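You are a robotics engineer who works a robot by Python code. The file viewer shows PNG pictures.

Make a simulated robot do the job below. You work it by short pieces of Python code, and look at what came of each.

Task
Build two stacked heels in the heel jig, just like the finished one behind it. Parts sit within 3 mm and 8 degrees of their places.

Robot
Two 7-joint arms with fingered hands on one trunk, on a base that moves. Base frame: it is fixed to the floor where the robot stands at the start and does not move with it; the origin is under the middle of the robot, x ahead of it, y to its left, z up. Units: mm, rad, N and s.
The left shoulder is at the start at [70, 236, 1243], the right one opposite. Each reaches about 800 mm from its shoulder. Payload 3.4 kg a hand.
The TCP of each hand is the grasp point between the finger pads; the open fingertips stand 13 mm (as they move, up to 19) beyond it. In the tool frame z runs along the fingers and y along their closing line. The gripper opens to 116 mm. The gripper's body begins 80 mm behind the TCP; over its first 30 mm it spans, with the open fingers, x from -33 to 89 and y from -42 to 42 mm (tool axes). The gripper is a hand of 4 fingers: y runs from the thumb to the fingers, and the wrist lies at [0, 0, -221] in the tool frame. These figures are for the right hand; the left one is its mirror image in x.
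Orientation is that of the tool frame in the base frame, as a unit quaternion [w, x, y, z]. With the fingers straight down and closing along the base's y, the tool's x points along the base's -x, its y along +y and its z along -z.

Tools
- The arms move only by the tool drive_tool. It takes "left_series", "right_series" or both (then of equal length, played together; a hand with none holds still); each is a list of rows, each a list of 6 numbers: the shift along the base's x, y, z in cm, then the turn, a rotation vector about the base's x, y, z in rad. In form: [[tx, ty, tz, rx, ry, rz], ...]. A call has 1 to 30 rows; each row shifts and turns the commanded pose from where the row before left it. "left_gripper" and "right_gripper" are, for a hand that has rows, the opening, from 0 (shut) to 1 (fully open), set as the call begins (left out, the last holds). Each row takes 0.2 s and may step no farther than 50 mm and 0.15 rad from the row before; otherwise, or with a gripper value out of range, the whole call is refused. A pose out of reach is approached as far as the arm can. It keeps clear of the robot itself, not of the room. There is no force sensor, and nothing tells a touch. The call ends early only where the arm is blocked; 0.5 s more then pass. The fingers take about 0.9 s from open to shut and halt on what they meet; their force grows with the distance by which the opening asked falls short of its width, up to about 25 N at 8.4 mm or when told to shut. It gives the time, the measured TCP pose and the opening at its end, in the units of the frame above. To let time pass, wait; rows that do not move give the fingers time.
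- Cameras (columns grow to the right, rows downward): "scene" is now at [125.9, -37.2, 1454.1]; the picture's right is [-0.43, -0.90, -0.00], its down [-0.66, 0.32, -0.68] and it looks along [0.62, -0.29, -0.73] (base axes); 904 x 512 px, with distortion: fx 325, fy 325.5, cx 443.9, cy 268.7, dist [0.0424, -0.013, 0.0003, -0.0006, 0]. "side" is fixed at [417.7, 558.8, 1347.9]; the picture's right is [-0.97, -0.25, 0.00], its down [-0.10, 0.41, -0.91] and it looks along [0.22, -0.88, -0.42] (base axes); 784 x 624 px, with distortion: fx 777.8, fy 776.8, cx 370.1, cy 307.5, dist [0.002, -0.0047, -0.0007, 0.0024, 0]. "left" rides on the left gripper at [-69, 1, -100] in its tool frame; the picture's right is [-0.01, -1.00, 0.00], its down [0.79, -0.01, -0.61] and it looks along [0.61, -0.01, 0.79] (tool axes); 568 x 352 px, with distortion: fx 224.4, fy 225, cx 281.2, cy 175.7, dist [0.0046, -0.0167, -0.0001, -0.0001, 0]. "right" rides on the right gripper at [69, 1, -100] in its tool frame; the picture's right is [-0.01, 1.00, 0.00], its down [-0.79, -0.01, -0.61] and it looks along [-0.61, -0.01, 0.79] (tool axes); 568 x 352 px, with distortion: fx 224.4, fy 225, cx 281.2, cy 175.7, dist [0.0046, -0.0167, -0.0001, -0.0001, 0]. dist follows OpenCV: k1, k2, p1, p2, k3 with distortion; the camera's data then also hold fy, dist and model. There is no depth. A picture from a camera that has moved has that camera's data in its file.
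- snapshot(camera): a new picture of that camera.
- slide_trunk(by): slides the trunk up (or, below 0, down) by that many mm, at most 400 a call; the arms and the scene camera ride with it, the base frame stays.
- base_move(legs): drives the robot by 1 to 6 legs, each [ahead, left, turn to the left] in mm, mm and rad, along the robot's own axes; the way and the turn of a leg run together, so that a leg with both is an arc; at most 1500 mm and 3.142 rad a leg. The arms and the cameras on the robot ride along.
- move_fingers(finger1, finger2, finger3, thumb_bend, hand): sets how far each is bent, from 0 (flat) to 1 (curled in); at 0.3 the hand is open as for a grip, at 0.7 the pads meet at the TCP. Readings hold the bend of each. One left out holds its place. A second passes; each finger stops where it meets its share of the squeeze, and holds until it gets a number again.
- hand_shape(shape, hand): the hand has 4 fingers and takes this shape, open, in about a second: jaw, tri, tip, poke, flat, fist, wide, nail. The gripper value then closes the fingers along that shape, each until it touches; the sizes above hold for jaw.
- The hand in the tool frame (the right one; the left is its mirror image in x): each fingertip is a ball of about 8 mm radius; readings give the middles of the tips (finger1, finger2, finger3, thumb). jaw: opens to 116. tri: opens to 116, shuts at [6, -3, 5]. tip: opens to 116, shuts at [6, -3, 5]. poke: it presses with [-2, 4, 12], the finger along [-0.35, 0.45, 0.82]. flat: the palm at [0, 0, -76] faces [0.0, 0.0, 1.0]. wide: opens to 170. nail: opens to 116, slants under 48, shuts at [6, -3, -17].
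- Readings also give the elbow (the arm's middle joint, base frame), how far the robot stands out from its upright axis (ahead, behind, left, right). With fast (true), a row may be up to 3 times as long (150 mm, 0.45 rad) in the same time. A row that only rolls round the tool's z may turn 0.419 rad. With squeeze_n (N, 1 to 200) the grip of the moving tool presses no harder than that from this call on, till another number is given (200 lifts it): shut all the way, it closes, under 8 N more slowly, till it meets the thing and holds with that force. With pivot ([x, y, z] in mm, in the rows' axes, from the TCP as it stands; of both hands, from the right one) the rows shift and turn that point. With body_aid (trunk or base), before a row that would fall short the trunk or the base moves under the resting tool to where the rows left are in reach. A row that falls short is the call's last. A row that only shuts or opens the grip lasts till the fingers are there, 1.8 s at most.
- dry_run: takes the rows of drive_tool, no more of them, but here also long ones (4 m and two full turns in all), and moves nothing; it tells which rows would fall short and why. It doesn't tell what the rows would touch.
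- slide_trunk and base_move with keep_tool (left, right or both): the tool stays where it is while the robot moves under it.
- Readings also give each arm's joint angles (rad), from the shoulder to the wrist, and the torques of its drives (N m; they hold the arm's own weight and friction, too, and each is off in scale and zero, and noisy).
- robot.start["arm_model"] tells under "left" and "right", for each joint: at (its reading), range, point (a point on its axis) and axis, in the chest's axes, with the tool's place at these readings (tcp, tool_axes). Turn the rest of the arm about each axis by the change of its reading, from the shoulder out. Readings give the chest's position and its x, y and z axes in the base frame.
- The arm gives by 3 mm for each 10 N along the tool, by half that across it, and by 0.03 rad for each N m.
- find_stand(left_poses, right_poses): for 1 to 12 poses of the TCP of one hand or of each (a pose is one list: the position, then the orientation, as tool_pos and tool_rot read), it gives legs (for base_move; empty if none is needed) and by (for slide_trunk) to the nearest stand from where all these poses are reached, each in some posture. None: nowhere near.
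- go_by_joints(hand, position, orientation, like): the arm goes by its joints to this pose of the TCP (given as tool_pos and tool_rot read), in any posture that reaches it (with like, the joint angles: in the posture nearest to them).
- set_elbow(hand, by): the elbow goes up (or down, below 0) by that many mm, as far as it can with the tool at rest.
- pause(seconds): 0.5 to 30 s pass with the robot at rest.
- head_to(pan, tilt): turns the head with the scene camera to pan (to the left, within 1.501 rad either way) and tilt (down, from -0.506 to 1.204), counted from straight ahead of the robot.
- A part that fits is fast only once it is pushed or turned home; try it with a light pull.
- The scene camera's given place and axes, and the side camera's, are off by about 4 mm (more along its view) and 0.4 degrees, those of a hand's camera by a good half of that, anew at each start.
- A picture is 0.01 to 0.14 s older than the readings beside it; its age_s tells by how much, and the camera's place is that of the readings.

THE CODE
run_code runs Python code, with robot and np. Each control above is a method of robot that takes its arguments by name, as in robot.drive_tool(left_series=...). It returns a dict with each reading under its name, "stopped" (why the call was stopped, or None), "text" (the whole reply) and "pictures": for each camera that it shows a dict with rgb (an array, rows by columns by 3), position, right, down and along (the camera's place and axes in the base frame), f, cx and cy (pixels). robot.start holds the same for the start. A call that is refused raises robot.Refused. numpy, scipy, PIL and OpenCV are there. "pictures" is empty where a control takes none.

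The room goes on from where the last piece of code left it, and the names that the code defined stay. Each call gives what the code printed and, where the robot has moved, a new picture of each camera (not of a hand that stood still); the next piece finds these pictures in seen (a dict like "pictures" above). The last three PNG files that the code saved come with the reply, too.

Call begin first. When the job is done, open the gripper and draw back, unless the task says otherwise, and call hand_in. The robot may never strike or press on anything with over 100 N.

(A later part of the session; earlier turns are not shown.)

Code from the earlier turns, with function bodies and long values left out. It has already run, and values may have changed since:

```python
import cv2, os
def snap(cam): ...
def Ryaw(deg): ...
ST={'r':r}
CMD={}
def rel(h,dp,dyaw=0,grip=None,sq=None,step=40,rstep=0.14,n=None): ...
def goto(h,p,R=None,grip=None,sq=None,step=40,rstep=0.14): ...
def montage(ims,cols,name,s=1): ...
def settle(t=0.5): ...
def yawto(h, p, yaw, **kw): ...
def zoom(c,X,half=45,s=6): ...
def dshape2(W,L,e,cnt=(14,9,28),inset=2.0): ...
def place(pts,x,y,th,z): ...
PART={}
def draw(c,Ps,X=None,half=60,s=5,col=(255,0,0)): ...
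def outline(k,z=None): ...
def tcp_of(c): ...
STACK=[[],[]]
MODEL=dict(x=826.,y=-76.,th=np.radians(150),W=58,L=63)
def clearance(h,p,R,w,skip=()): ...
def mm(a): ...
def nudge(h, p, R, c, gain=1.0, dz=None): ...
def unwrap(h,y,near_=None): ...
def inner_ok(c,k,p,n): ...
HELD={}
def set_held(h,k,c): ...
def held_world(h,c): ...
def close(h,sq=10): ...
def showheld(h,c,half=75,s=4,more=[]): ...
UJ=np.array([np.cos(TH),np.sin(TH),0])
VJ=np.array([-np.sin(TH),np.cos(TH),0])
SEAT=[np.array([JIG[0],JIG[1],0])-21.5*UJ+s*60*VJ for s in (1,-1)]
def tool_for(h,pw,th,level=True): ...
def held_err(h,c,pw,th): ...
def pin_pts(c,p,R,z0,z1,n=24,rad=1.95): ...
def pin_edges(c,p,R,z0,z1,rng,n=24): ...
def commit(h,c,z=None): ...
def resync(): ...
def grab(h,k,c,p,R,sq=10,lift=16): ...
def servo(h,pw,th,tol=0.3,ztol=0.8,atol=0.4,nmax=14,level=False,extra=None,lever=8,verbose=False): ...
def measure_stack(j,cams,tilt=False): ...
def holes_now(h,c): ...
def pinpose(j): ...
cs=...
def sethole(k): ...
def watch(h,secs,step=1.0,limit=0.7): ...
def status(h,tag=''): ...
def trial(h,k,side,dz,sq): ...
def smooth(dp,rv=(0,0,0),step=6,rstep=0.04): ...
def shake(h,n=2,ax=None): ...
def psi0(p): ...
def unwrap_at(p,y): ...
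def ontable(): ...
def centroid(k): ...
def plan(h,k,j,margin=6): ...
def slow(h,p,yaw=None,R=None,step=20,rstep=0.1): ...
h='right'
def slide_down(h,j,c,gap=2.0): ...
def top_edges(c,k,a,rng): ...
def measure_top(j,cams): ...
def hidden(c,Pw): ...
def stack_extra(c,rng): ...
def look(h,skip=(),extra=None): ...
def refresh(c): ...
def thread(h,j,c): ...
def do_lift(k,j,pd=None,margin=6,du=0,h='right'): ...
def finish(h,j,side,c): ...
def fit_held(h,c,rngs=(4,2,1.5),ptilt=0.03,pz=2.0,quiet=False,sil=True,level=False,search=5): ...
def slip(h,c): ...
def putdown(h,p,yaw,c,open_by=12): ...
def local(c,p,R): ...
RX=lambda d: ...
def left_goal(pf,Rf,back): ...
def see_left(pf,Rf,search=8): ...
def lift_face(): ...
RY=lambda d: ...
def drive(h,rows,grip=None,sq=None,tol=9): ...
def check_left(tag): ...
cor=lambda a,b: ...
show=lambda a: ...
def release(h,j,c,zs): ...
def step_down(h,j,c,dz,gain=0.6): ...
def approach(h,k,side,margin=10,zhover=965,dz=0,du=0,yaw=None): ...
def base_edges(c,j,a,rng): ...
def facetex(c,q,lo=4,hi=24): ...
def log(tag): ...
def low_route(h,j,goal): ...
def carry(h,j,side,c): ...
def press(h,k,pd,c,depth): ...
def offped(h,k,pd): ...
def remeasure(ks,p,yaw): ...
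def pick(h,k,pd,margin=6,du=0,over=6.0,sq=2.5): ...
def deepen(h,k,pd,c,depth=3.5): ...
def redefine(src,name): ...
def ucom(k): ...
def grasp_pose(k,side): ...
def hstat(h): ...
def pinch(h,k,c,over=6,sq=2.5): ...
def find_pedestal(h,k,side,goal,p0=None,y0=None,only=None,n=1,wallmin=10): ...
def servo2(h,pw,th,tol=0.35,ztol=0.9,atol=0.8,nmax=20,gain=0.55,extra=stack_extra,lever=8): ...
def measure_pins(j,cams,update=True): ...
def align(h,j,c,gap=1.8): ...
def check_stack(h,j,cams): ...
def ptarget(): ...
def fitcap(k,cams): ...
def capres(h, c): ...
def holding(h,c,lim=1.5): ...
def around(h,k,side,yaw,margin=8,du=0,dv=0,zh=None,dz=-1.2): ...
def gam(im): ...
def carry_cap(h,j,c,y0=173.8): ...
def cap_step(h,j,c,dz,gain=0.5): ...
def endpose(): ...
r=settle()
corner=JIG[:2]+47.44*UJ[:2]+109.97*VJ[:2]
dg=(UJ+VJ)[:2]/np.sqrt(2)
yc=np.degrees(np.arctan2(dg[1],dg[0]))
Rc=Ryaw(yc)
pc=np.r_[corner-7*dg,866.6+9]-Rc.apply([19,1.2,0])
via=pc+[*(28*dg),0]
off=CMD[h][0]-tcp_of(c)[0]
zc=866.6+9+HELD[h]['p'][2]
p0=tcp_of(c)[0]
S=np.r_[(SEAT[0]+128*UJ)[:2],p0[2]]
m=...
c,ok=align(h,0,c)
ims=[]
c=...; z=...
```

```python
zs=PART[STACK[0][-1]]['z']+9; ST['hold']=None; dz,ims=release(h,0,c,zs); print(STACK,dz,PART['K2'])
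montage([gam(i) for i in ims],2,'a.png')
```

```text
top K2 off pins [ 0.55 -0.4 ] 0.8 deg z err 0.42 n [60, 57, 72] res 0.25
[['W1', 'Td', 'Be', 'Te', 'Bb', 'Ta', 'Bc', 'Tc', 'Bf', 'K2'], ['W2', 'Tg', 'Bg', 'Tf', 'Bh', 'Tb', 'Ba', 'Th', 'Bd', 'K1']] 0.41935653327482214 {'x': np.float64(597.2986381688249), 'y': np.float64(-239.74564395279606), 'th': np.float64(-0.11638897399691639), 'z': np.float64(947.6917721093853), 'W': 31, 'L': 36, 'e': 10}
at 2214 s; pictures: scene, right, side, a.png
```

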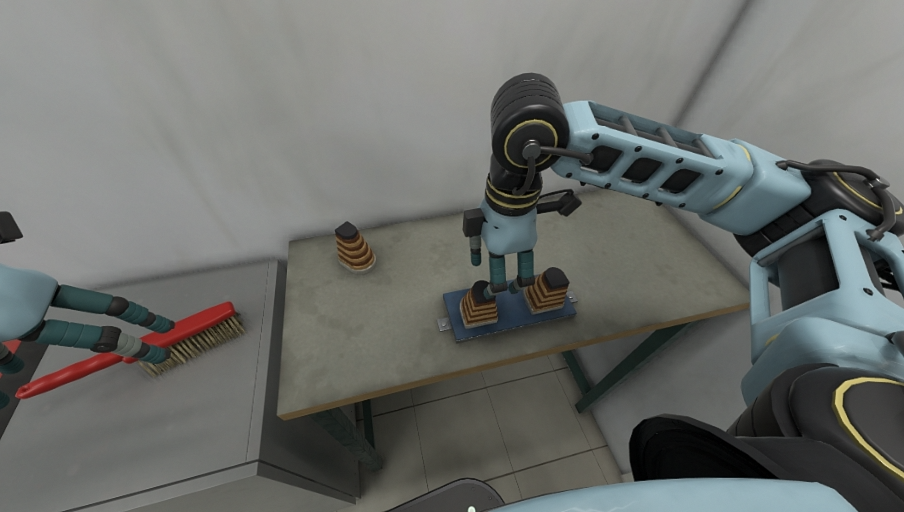

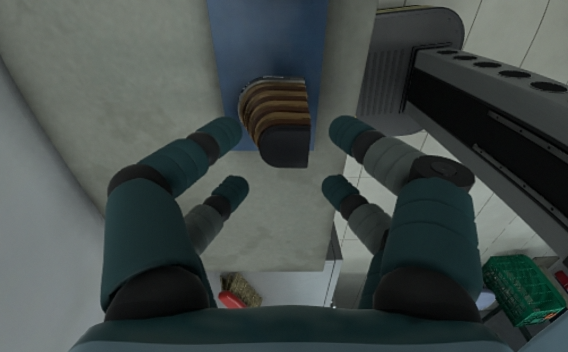

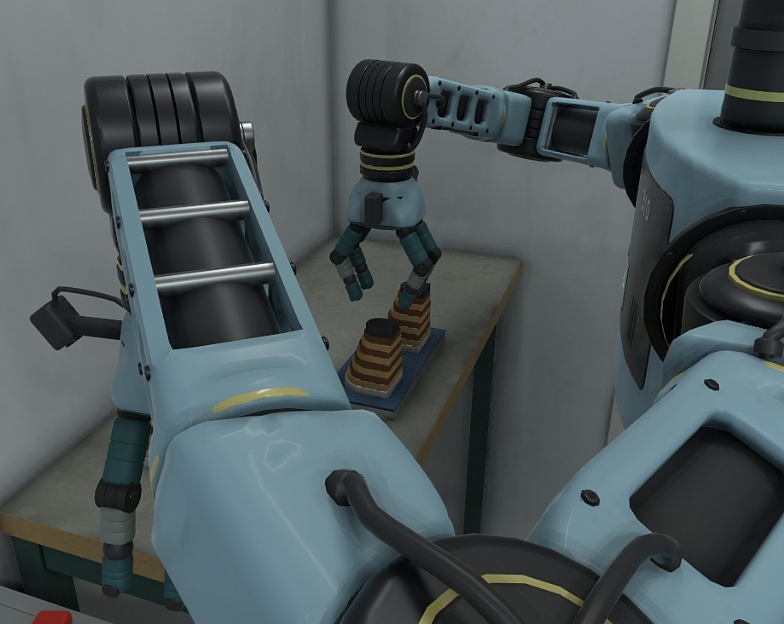

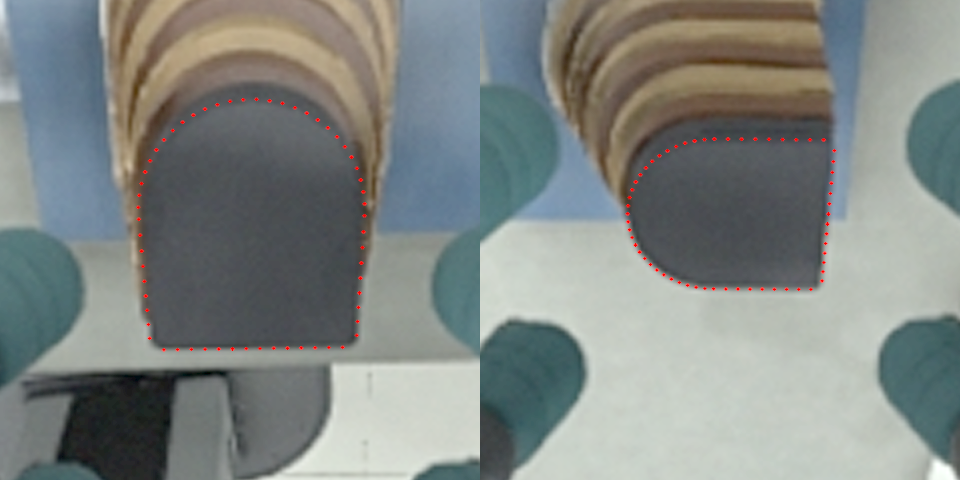

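```python
res_=[]
for j in (0,1):
    k=STACK[j][-1]; q=PART[k]; R=Ryaw(173.8); pcap=place([[8,0]],q['x'],q['y'],q['th'],q['z'])[0]; p=pcap-R.apply([19,0.8,0])+[0,0,12.6]
    yawto(h,[p[0],p[1],990],173.8,grip=4/116,sq=6); settle(); c=look(h); print(np.array(ST['r']['right_fingertips']).tolist())
    nudge(h,p+[0,0,6],R,c); c=look(h); nudge(h,p+[0,0,2],R,c); c=look(h); print(tcp_of(c)[0]-p)
    dz=tcp_of(c)[0][2]-p[2]; slow(h,CMD[h][0]+[0,0,-dz-2.5],step=1.5); c=look(h); print('pressed',tcp_of(c)[0]-p)
    slow(h,CMD[h][0]+[0,0,12],step=4); goto(h,[*CMD[h][0][:2],990],grip=70/116); cams=[look(h)]
    yawto(h,pcap*[1,1,0]+[0,0,990]-12*VJ,100); cams.append(look(h)); print(measure_top(j,cams))
```

```text
[[19.1, 10.1, 3.7], [-18.8, 9.5, 4.2], [-19.5, -10.0, 5.1], [19.0, -9.8, 4.2]]
[0.6  0.19 1.81]
pressed [0.91 1.01 1.79]
  top K2 off pins [ 0.36 -0.14] 0.8 deg z err 0.85 n [58, 55] res 0.08
0.8492952972487728
[[18.7, 9.6, 4.9], [-18.6, 9.8, 3.7], [-19.4, -10.4, 5.3], [17.8, -10.0, 4.9]]
[0.28 0.46 1.91]
pressed [0.33 0.35 1.03]
  top K1 off pins [0.12 0.02] 0.4 deg z err -0.11 n [59, 55] res 0.15
-0.11073405993499819
at 2243 s; pictures: scene, right, side
```

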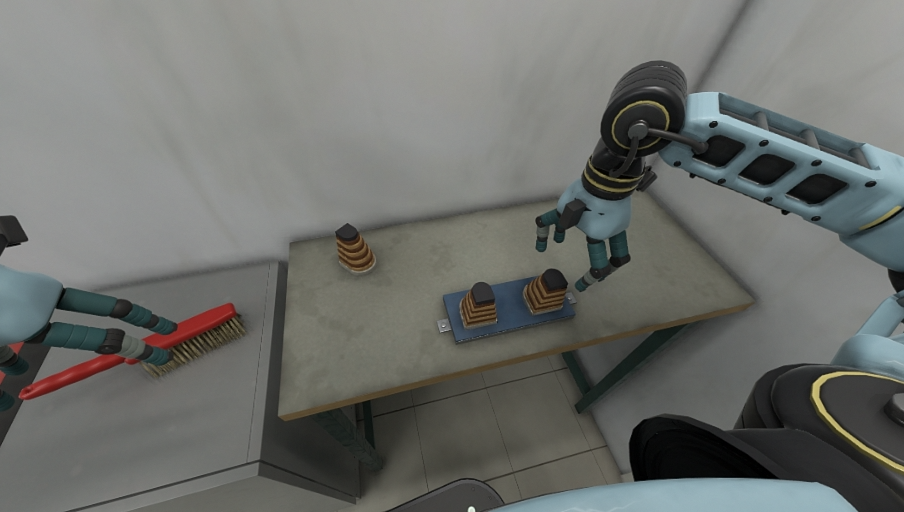

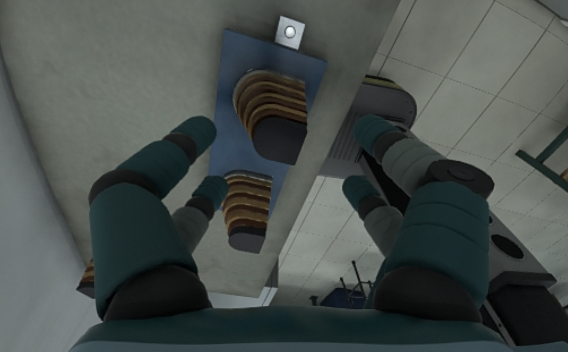

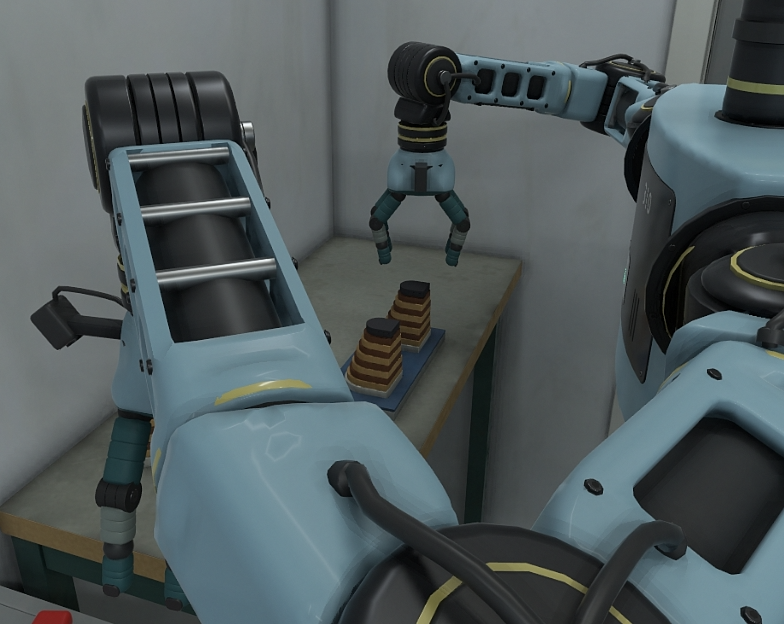

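```python
mid=(SEAT[0]+SEAT[1])/2; cams=[]
for d,y,z in ((-15,173.8,1000),(25,173.8,990),(30,30,995),(-5,100,1020)):
    yawto(h,mid+d*UJ+[0,0,z],y,grip=1.0); cams.append(look(h))
for j in (0,1):
    k=STACK[j][-1]; dz=measure_top(j,cams); print(k,'top z',PART[k]['z']+dz)
def layers(j,cams):
    b=PART[STACK[j][0]]; return [outline(k) for k in STACK[j]]
ims=[gam(cv2.resize(c_['rgb'],None,fx=1.6,fy=1.6,interpolation=cv2.INTER_CUBIC)) for c_ in cams]
montage(ims,2,'a.png')
for j in (0,1):
    try: measure_stack(j,cams,True)
    except Exception as e: print('ms',e)
```

```text
top K2 off pins [ 0.32 -0.11] 0.9 deg z err 0.94 n [78, 76, 59, 79] res 0.17
K2 top z 948.6287857312285
  top K1 off pins [ 0.13 -0.11] -0.2 deg z err 0.79 n [69, 70, 43, 43] res 0.25
K1 top z 948.6905352530922
ms need at least one array to concatenate
ms need at least one array to concatenate
at 2255 s; pictures: scene, right, side, a.png
```

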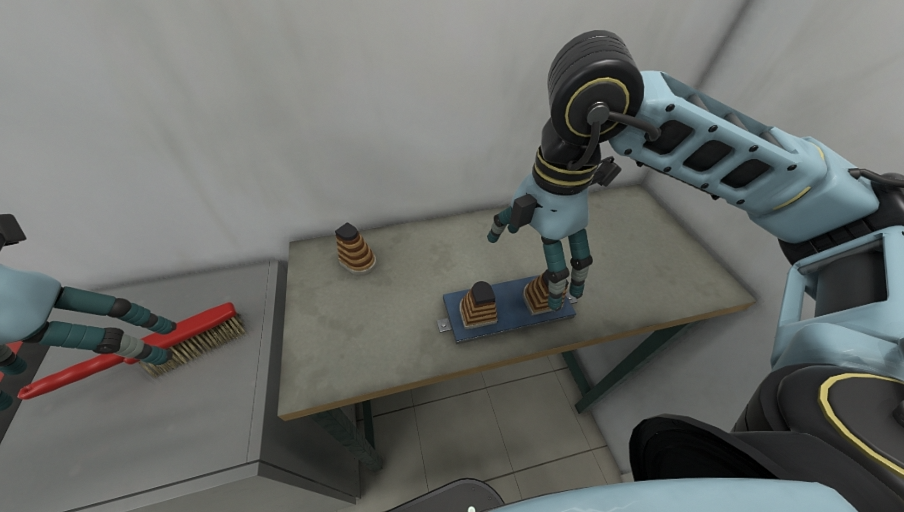

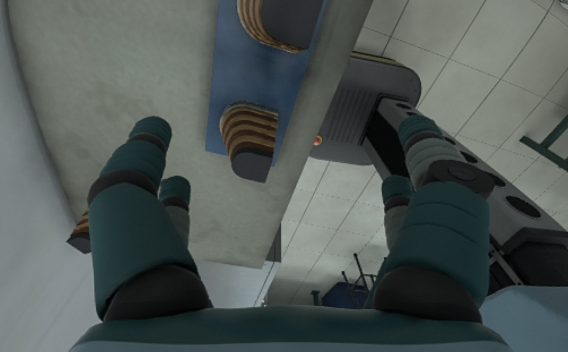

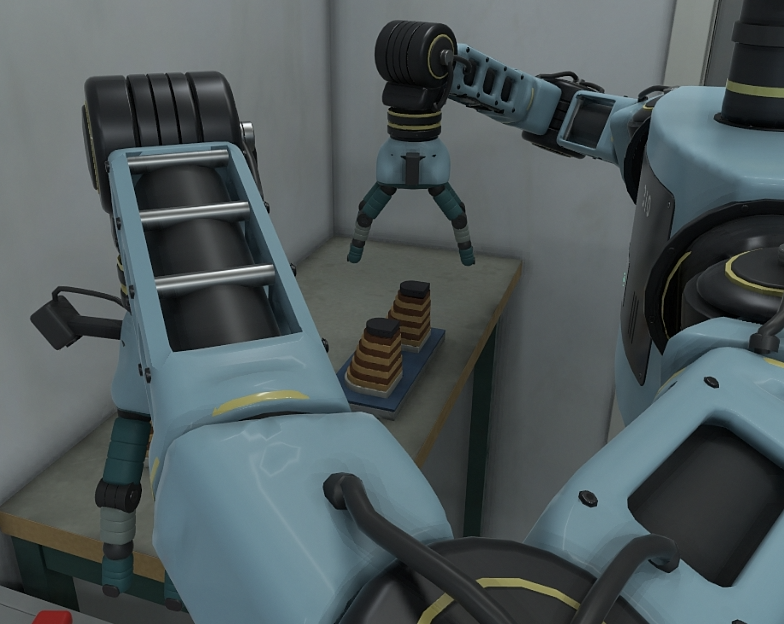

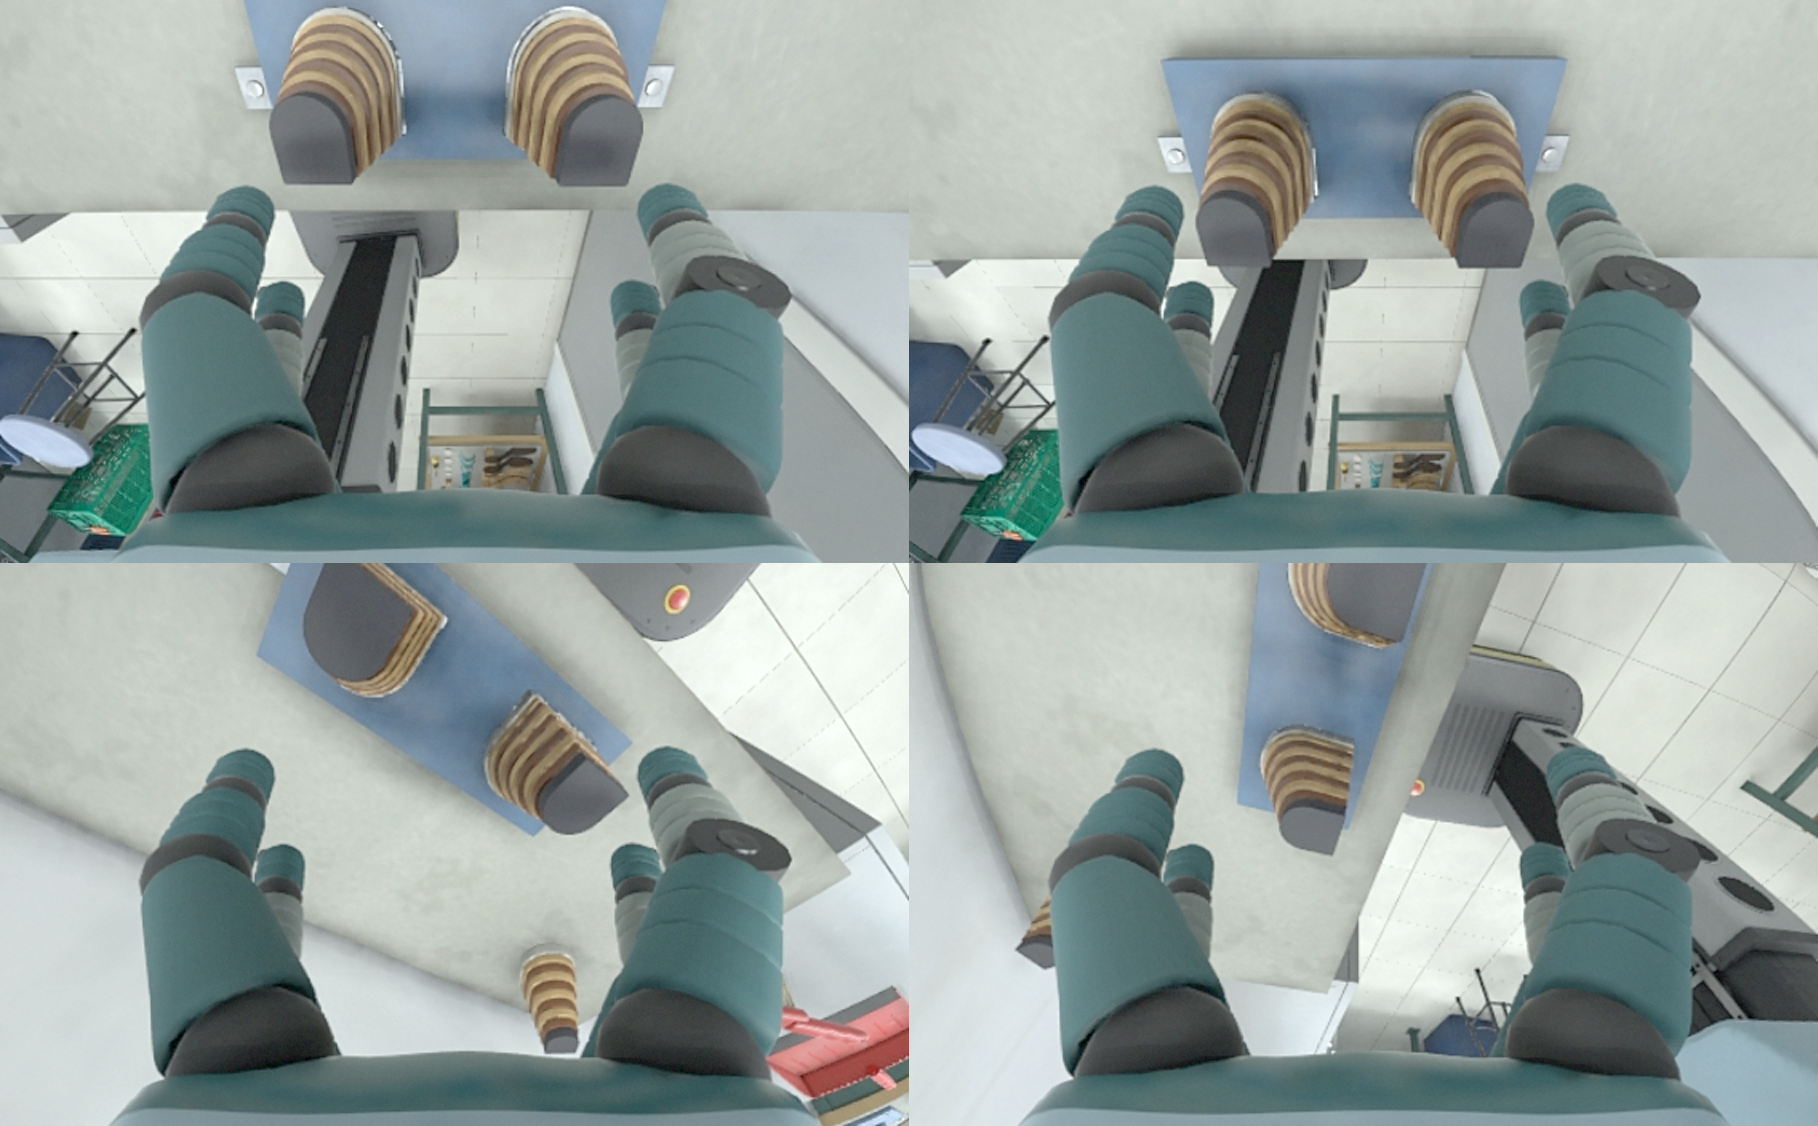

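```python
print(MODEL, np.degrees(MODEL['th']))
def rel_view(q,ztop,dist=75):
    u=np.array([np.cos(q['th']),np.sin(q['th']),0]); p=np.array([q['x'],q['y'],ztop+25])+dist*u; y=unwrap_at(p,np.degrees(q['th'])+180); return p,y
ims=[]
for q,zt in ((PART['W1'],948.5),(PART['W2'],948.5),(MODEL,936.6)):
    p,y=rel_view(q,zt,60); cl=clearance(h,p,Ryaw(y),70); print(p,y,psi0(p)-y,cl)
    if cl[0][1]<8: continue
    goto(h,[*CMD[h][0][:2],1005],grip=70/116); yawto(h,[p[0],p[1],1005],y); goto(h,p); c=look(h)
    X=np.array([q['x'],q['y'],zt-45])+12*np.array([np.cos(q['th']),np.sin(q['th']),0])
    ims.append(gam(zoom(c,X,80,3)))
    top=place(dshape2(31,36,10,(10,6,20))[0],q['x'],q['y'],q['th'],zt); ims.append(gam(draw(c,[top],X,80,3)))
goto(h,[*CMD[h][0][:2],1010])
montage(ims[::2]+ims[1::2],len(ims)//2,'a.png')
```

```text
{'x': np.float64(825.7247900674636), 'y': np.float64(-59.81369815134797), 'th': np.float64(3.694005341190522), 'W': 58, 'L': 63} 211.6509155490006
[ 656.24 -247.12  973.5 ] 172.55679966826366 -22.241150186091716 [('K2', 33.9), ('Bf', 37.6), ('Tc', 41.6)]
[ 642.37 -366.73  973.5 ] 173.95778319235086 -42.27170716836517 [('K1', 33.9), ('Bd', 37.3), ('Th', 41.2)]
[774.65 -91.3  961.6 ] 31.650915549000615 110.40888143865766 [('model', 34.0), ('wall', 55.7), ('jig', 146.2)]
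at 2270 s; pictures: scene, right, side, a.png
```

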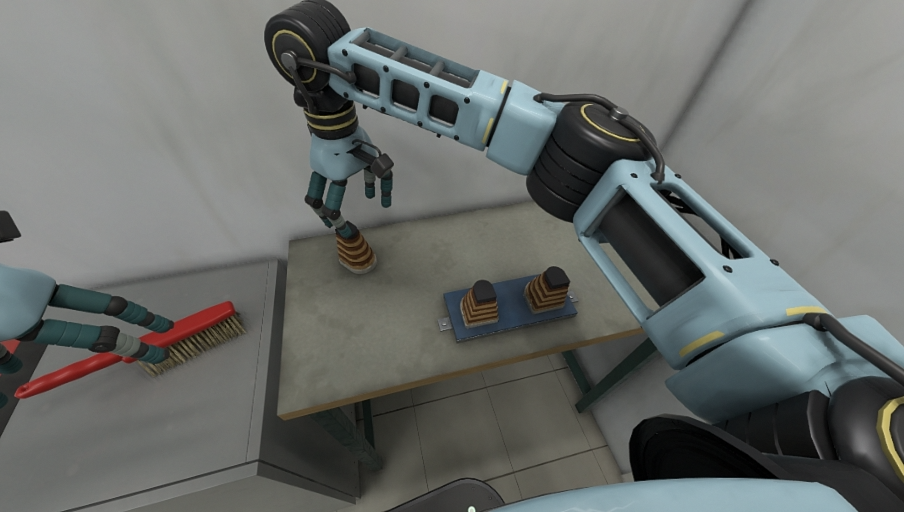

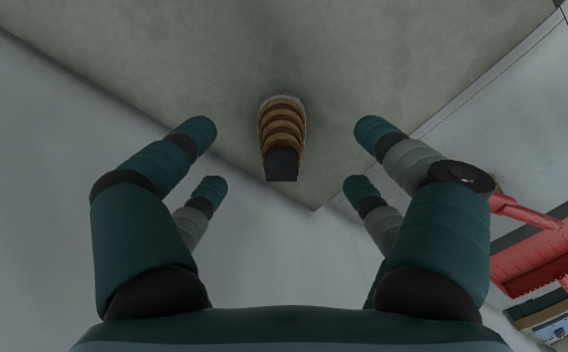

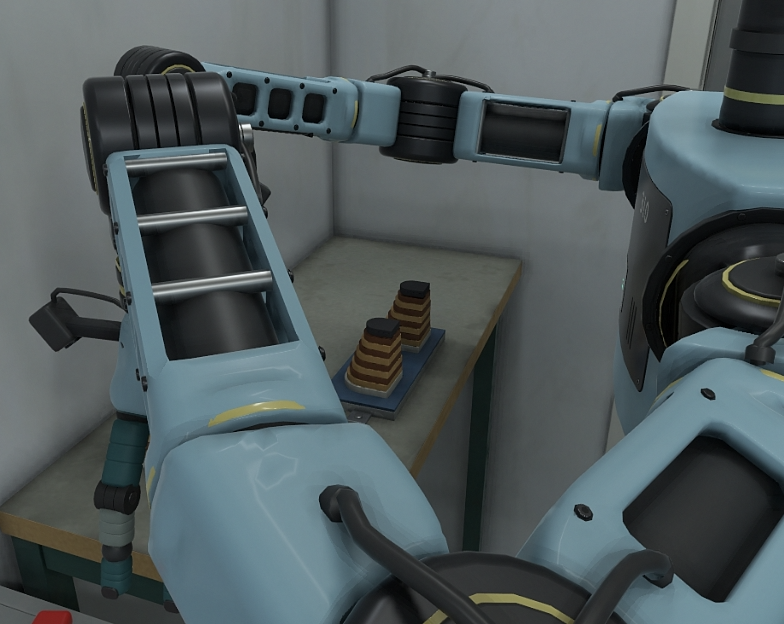

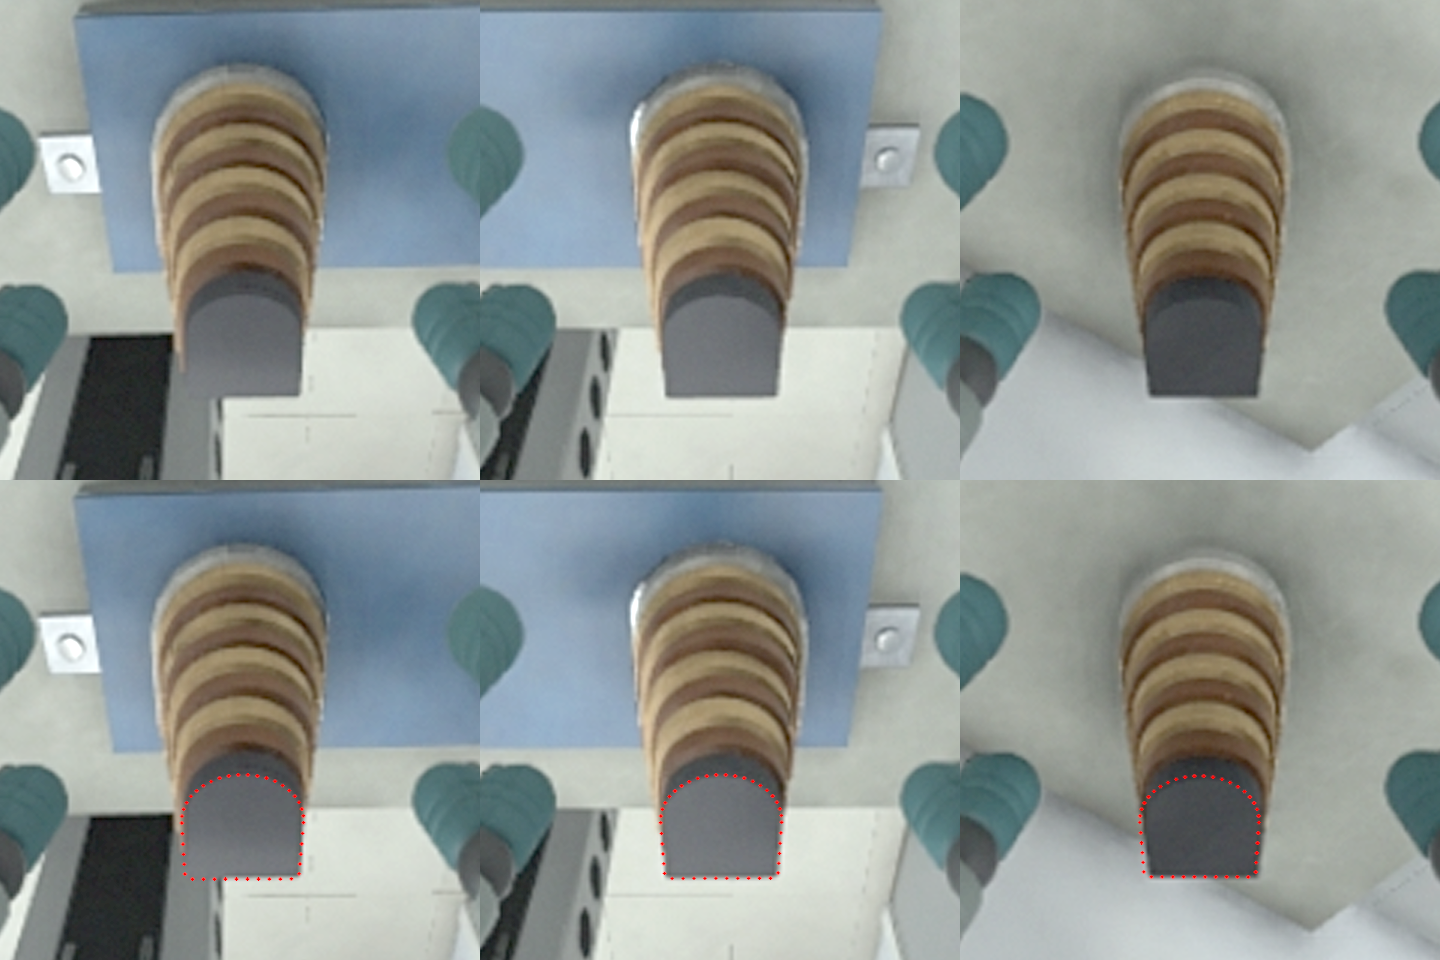

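```python
goto(h,[*CMD[h][0][:2],1040]); yawto(h,[660,-200,1080],70,grip=1.0); yawto(h,[560,-470,1100],70)
r=settle(2.0); print(r['right_tool_pos'],r['right_gripper_width'],r['left_tool_pos'],r['left_gripper_width'],r['right_elbow'])
cs=snap('scene'); sd_=snap('side')
montage([gam(zoom(cs,[680,-220,890],150,3)),gam(zoom(sd_,[600,-300,900],90,5))],2,'a.png')
```

```text
right hand would fall short: row 7, 8 (row 7: joint 6 at its end (1 is at the shoulder); short by 7.0 mm and 0.0 rad; another posture of the arm reaches the last pose; with body_aid the robot looks for a place from which the rows are in reach)
right fingertips at the last pose, as now bent (base frame): [[489.0, -464.0, 1098.0], [502.0, -429.0, 1098.0], [626.0, -473.0, 1098.0], [612.0, -509.0, 1099.0]]
Traceback (most recent call last):
  File "code135", line 1, in <module>
    goto(h,[*CMD[h][0][:2],1040]); yawto(h,[660,-200,1080],70,grip=1.0); yawto(h,[560,-470,1100],70)
                                                                         ~~~~~^^^^^^^^^^^^^^^^^^^^^^
  File "code9", line 6, in yawto
    r=drive(h,mkrows(np.array(p,float)-p0,[0,0,np.radians(dy)],kw.get('step',40),kw.get('rstep',0.14)),kw.get('grip'),kw.get('sq')); ST['yaw_'+h]=yaw; return r
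  File "code53", line 6, in drive
    r=_drive(h,rows,grip,sq,tol); e=r[h+'_elbow']
  File "code10", line 9, in drive
    if 'every row is in reach' not in t: print(t); raise RuntimeError('dry run')
                                                   ^^^^^^^^^^^^^^^^^^^^^^^^^^^^^
RuntimeError: dry run
at 2273 s; pictures: scene, right, side
```

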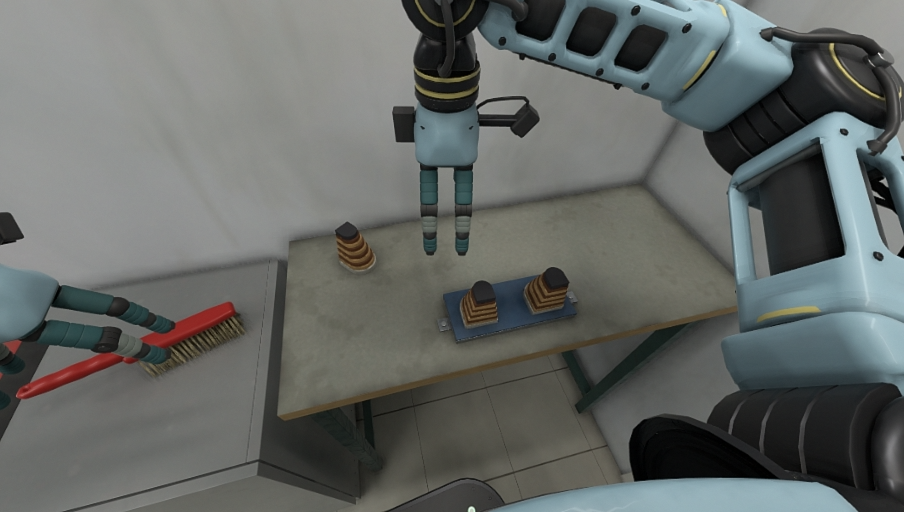

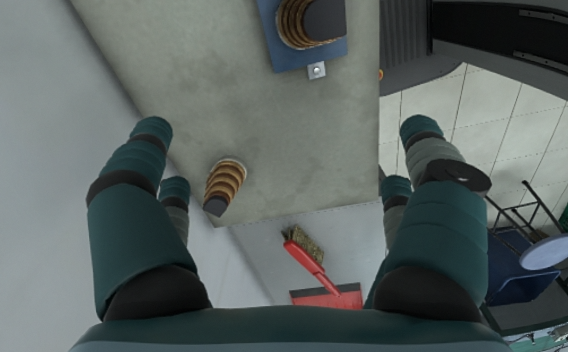

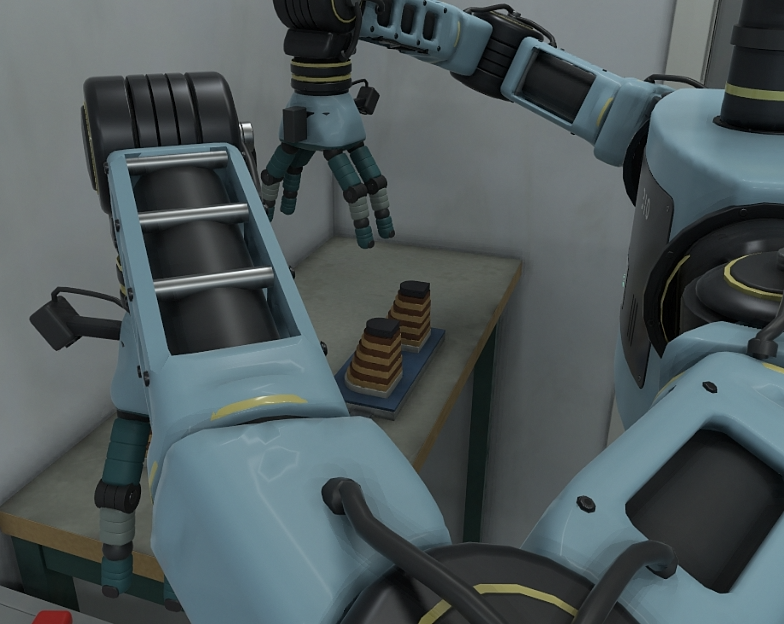

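```python
yawto(h,[610,-530,1060],70)
r=settle(2.0); print(r['right_tool_pos'],r['right_gripper_width'],r['left_tool_pos'],r['left_gripper_width'],r['right_elbow'])
cs=snap('scene'); sd_=snap('side')
montage([gam(zoom(cs,[680,-220,890],150,3)),gam(zoom(sd_,[600,-300,900],90,5))],2,'a.png')
```

```text
[606.8, -529.6, 1062.5] 114.2 [609.2, 211.0, 1038.5] 115.6 [320.7, -561.6, 1171.1]
at 2278 s; pictures: scene, right, side, a.png
```

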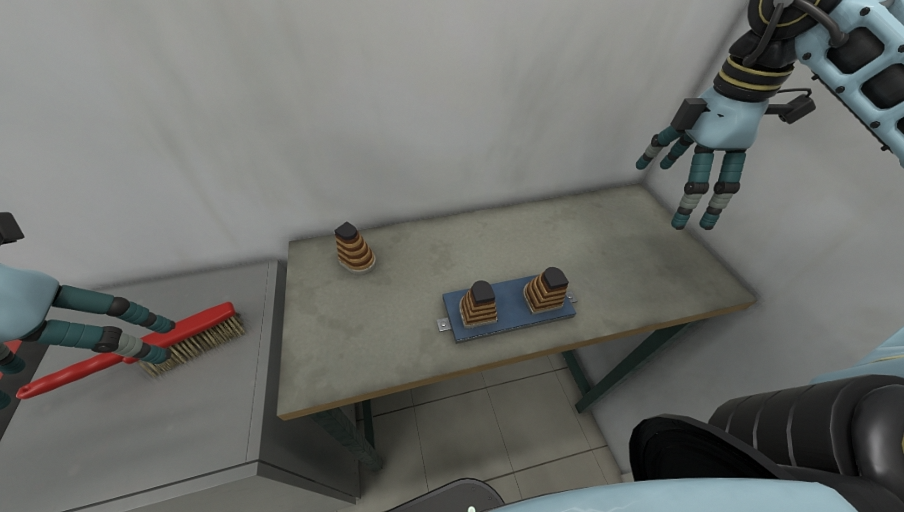

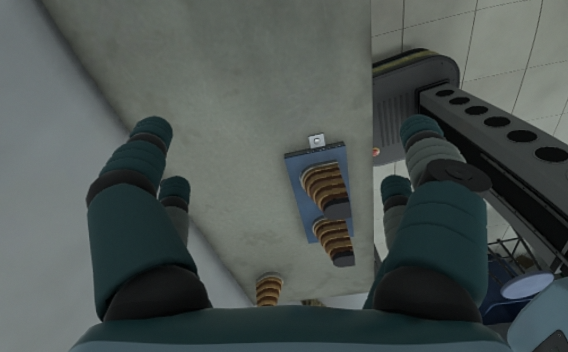

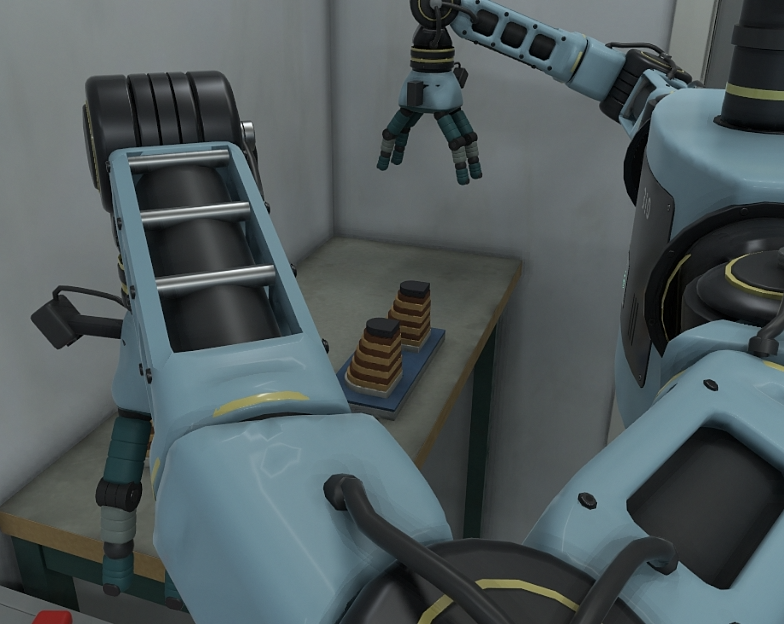

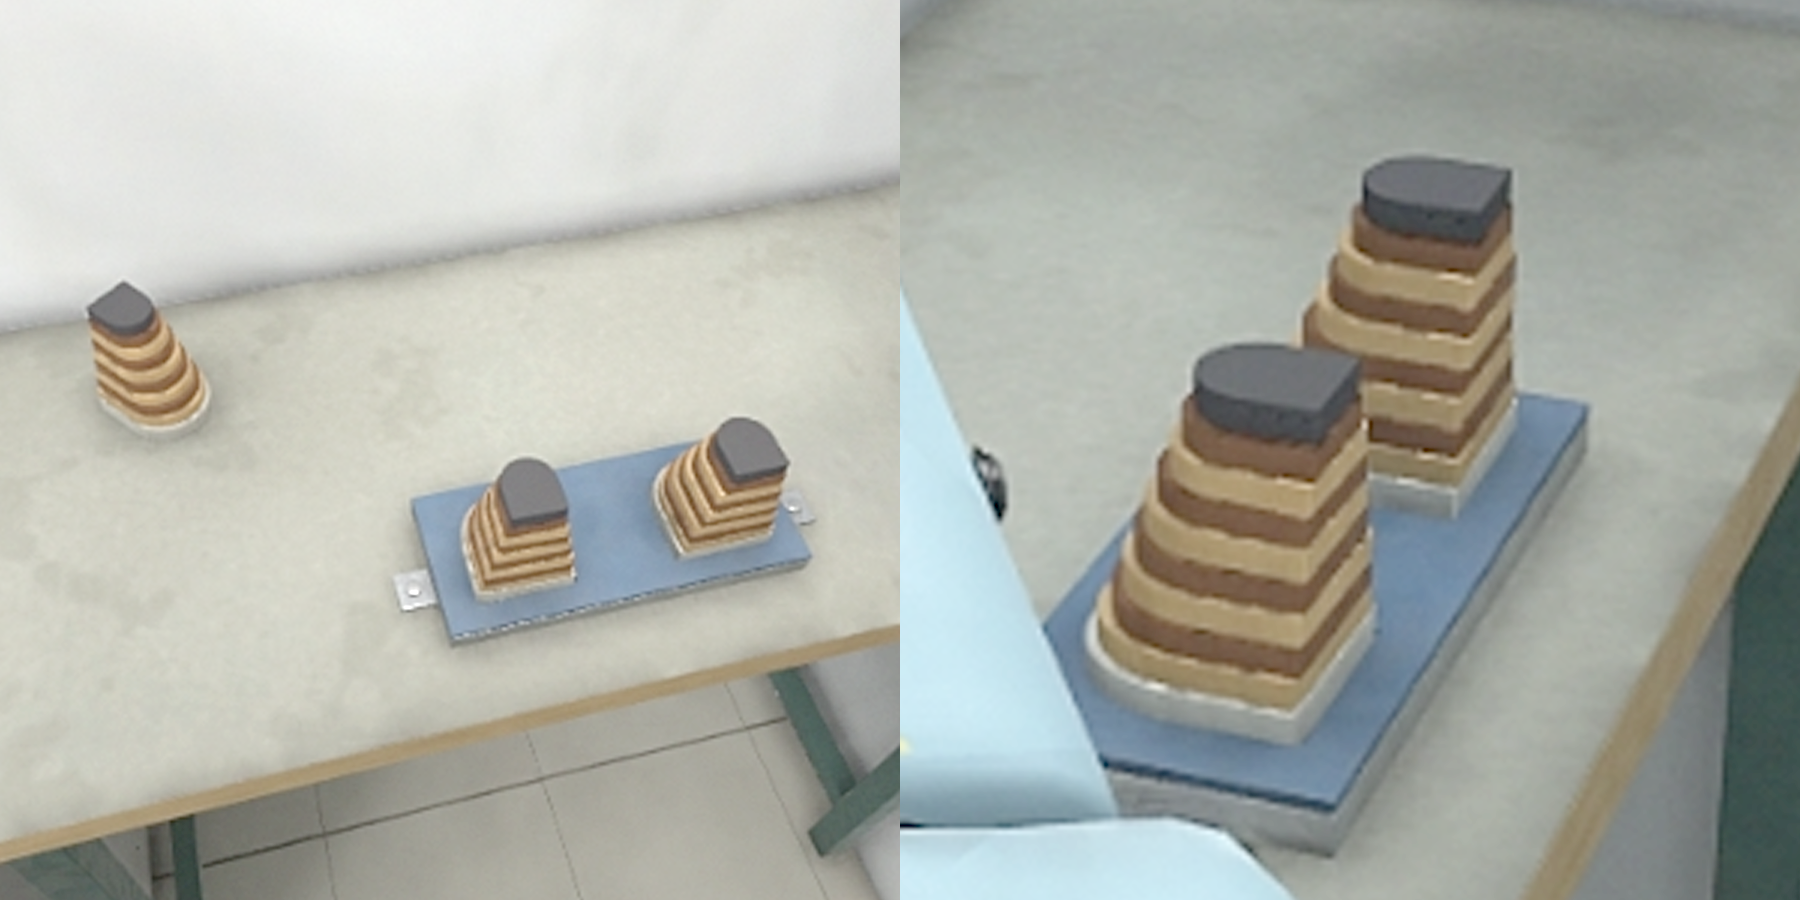

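Request:
hand_in()

```text
Handed in.
```

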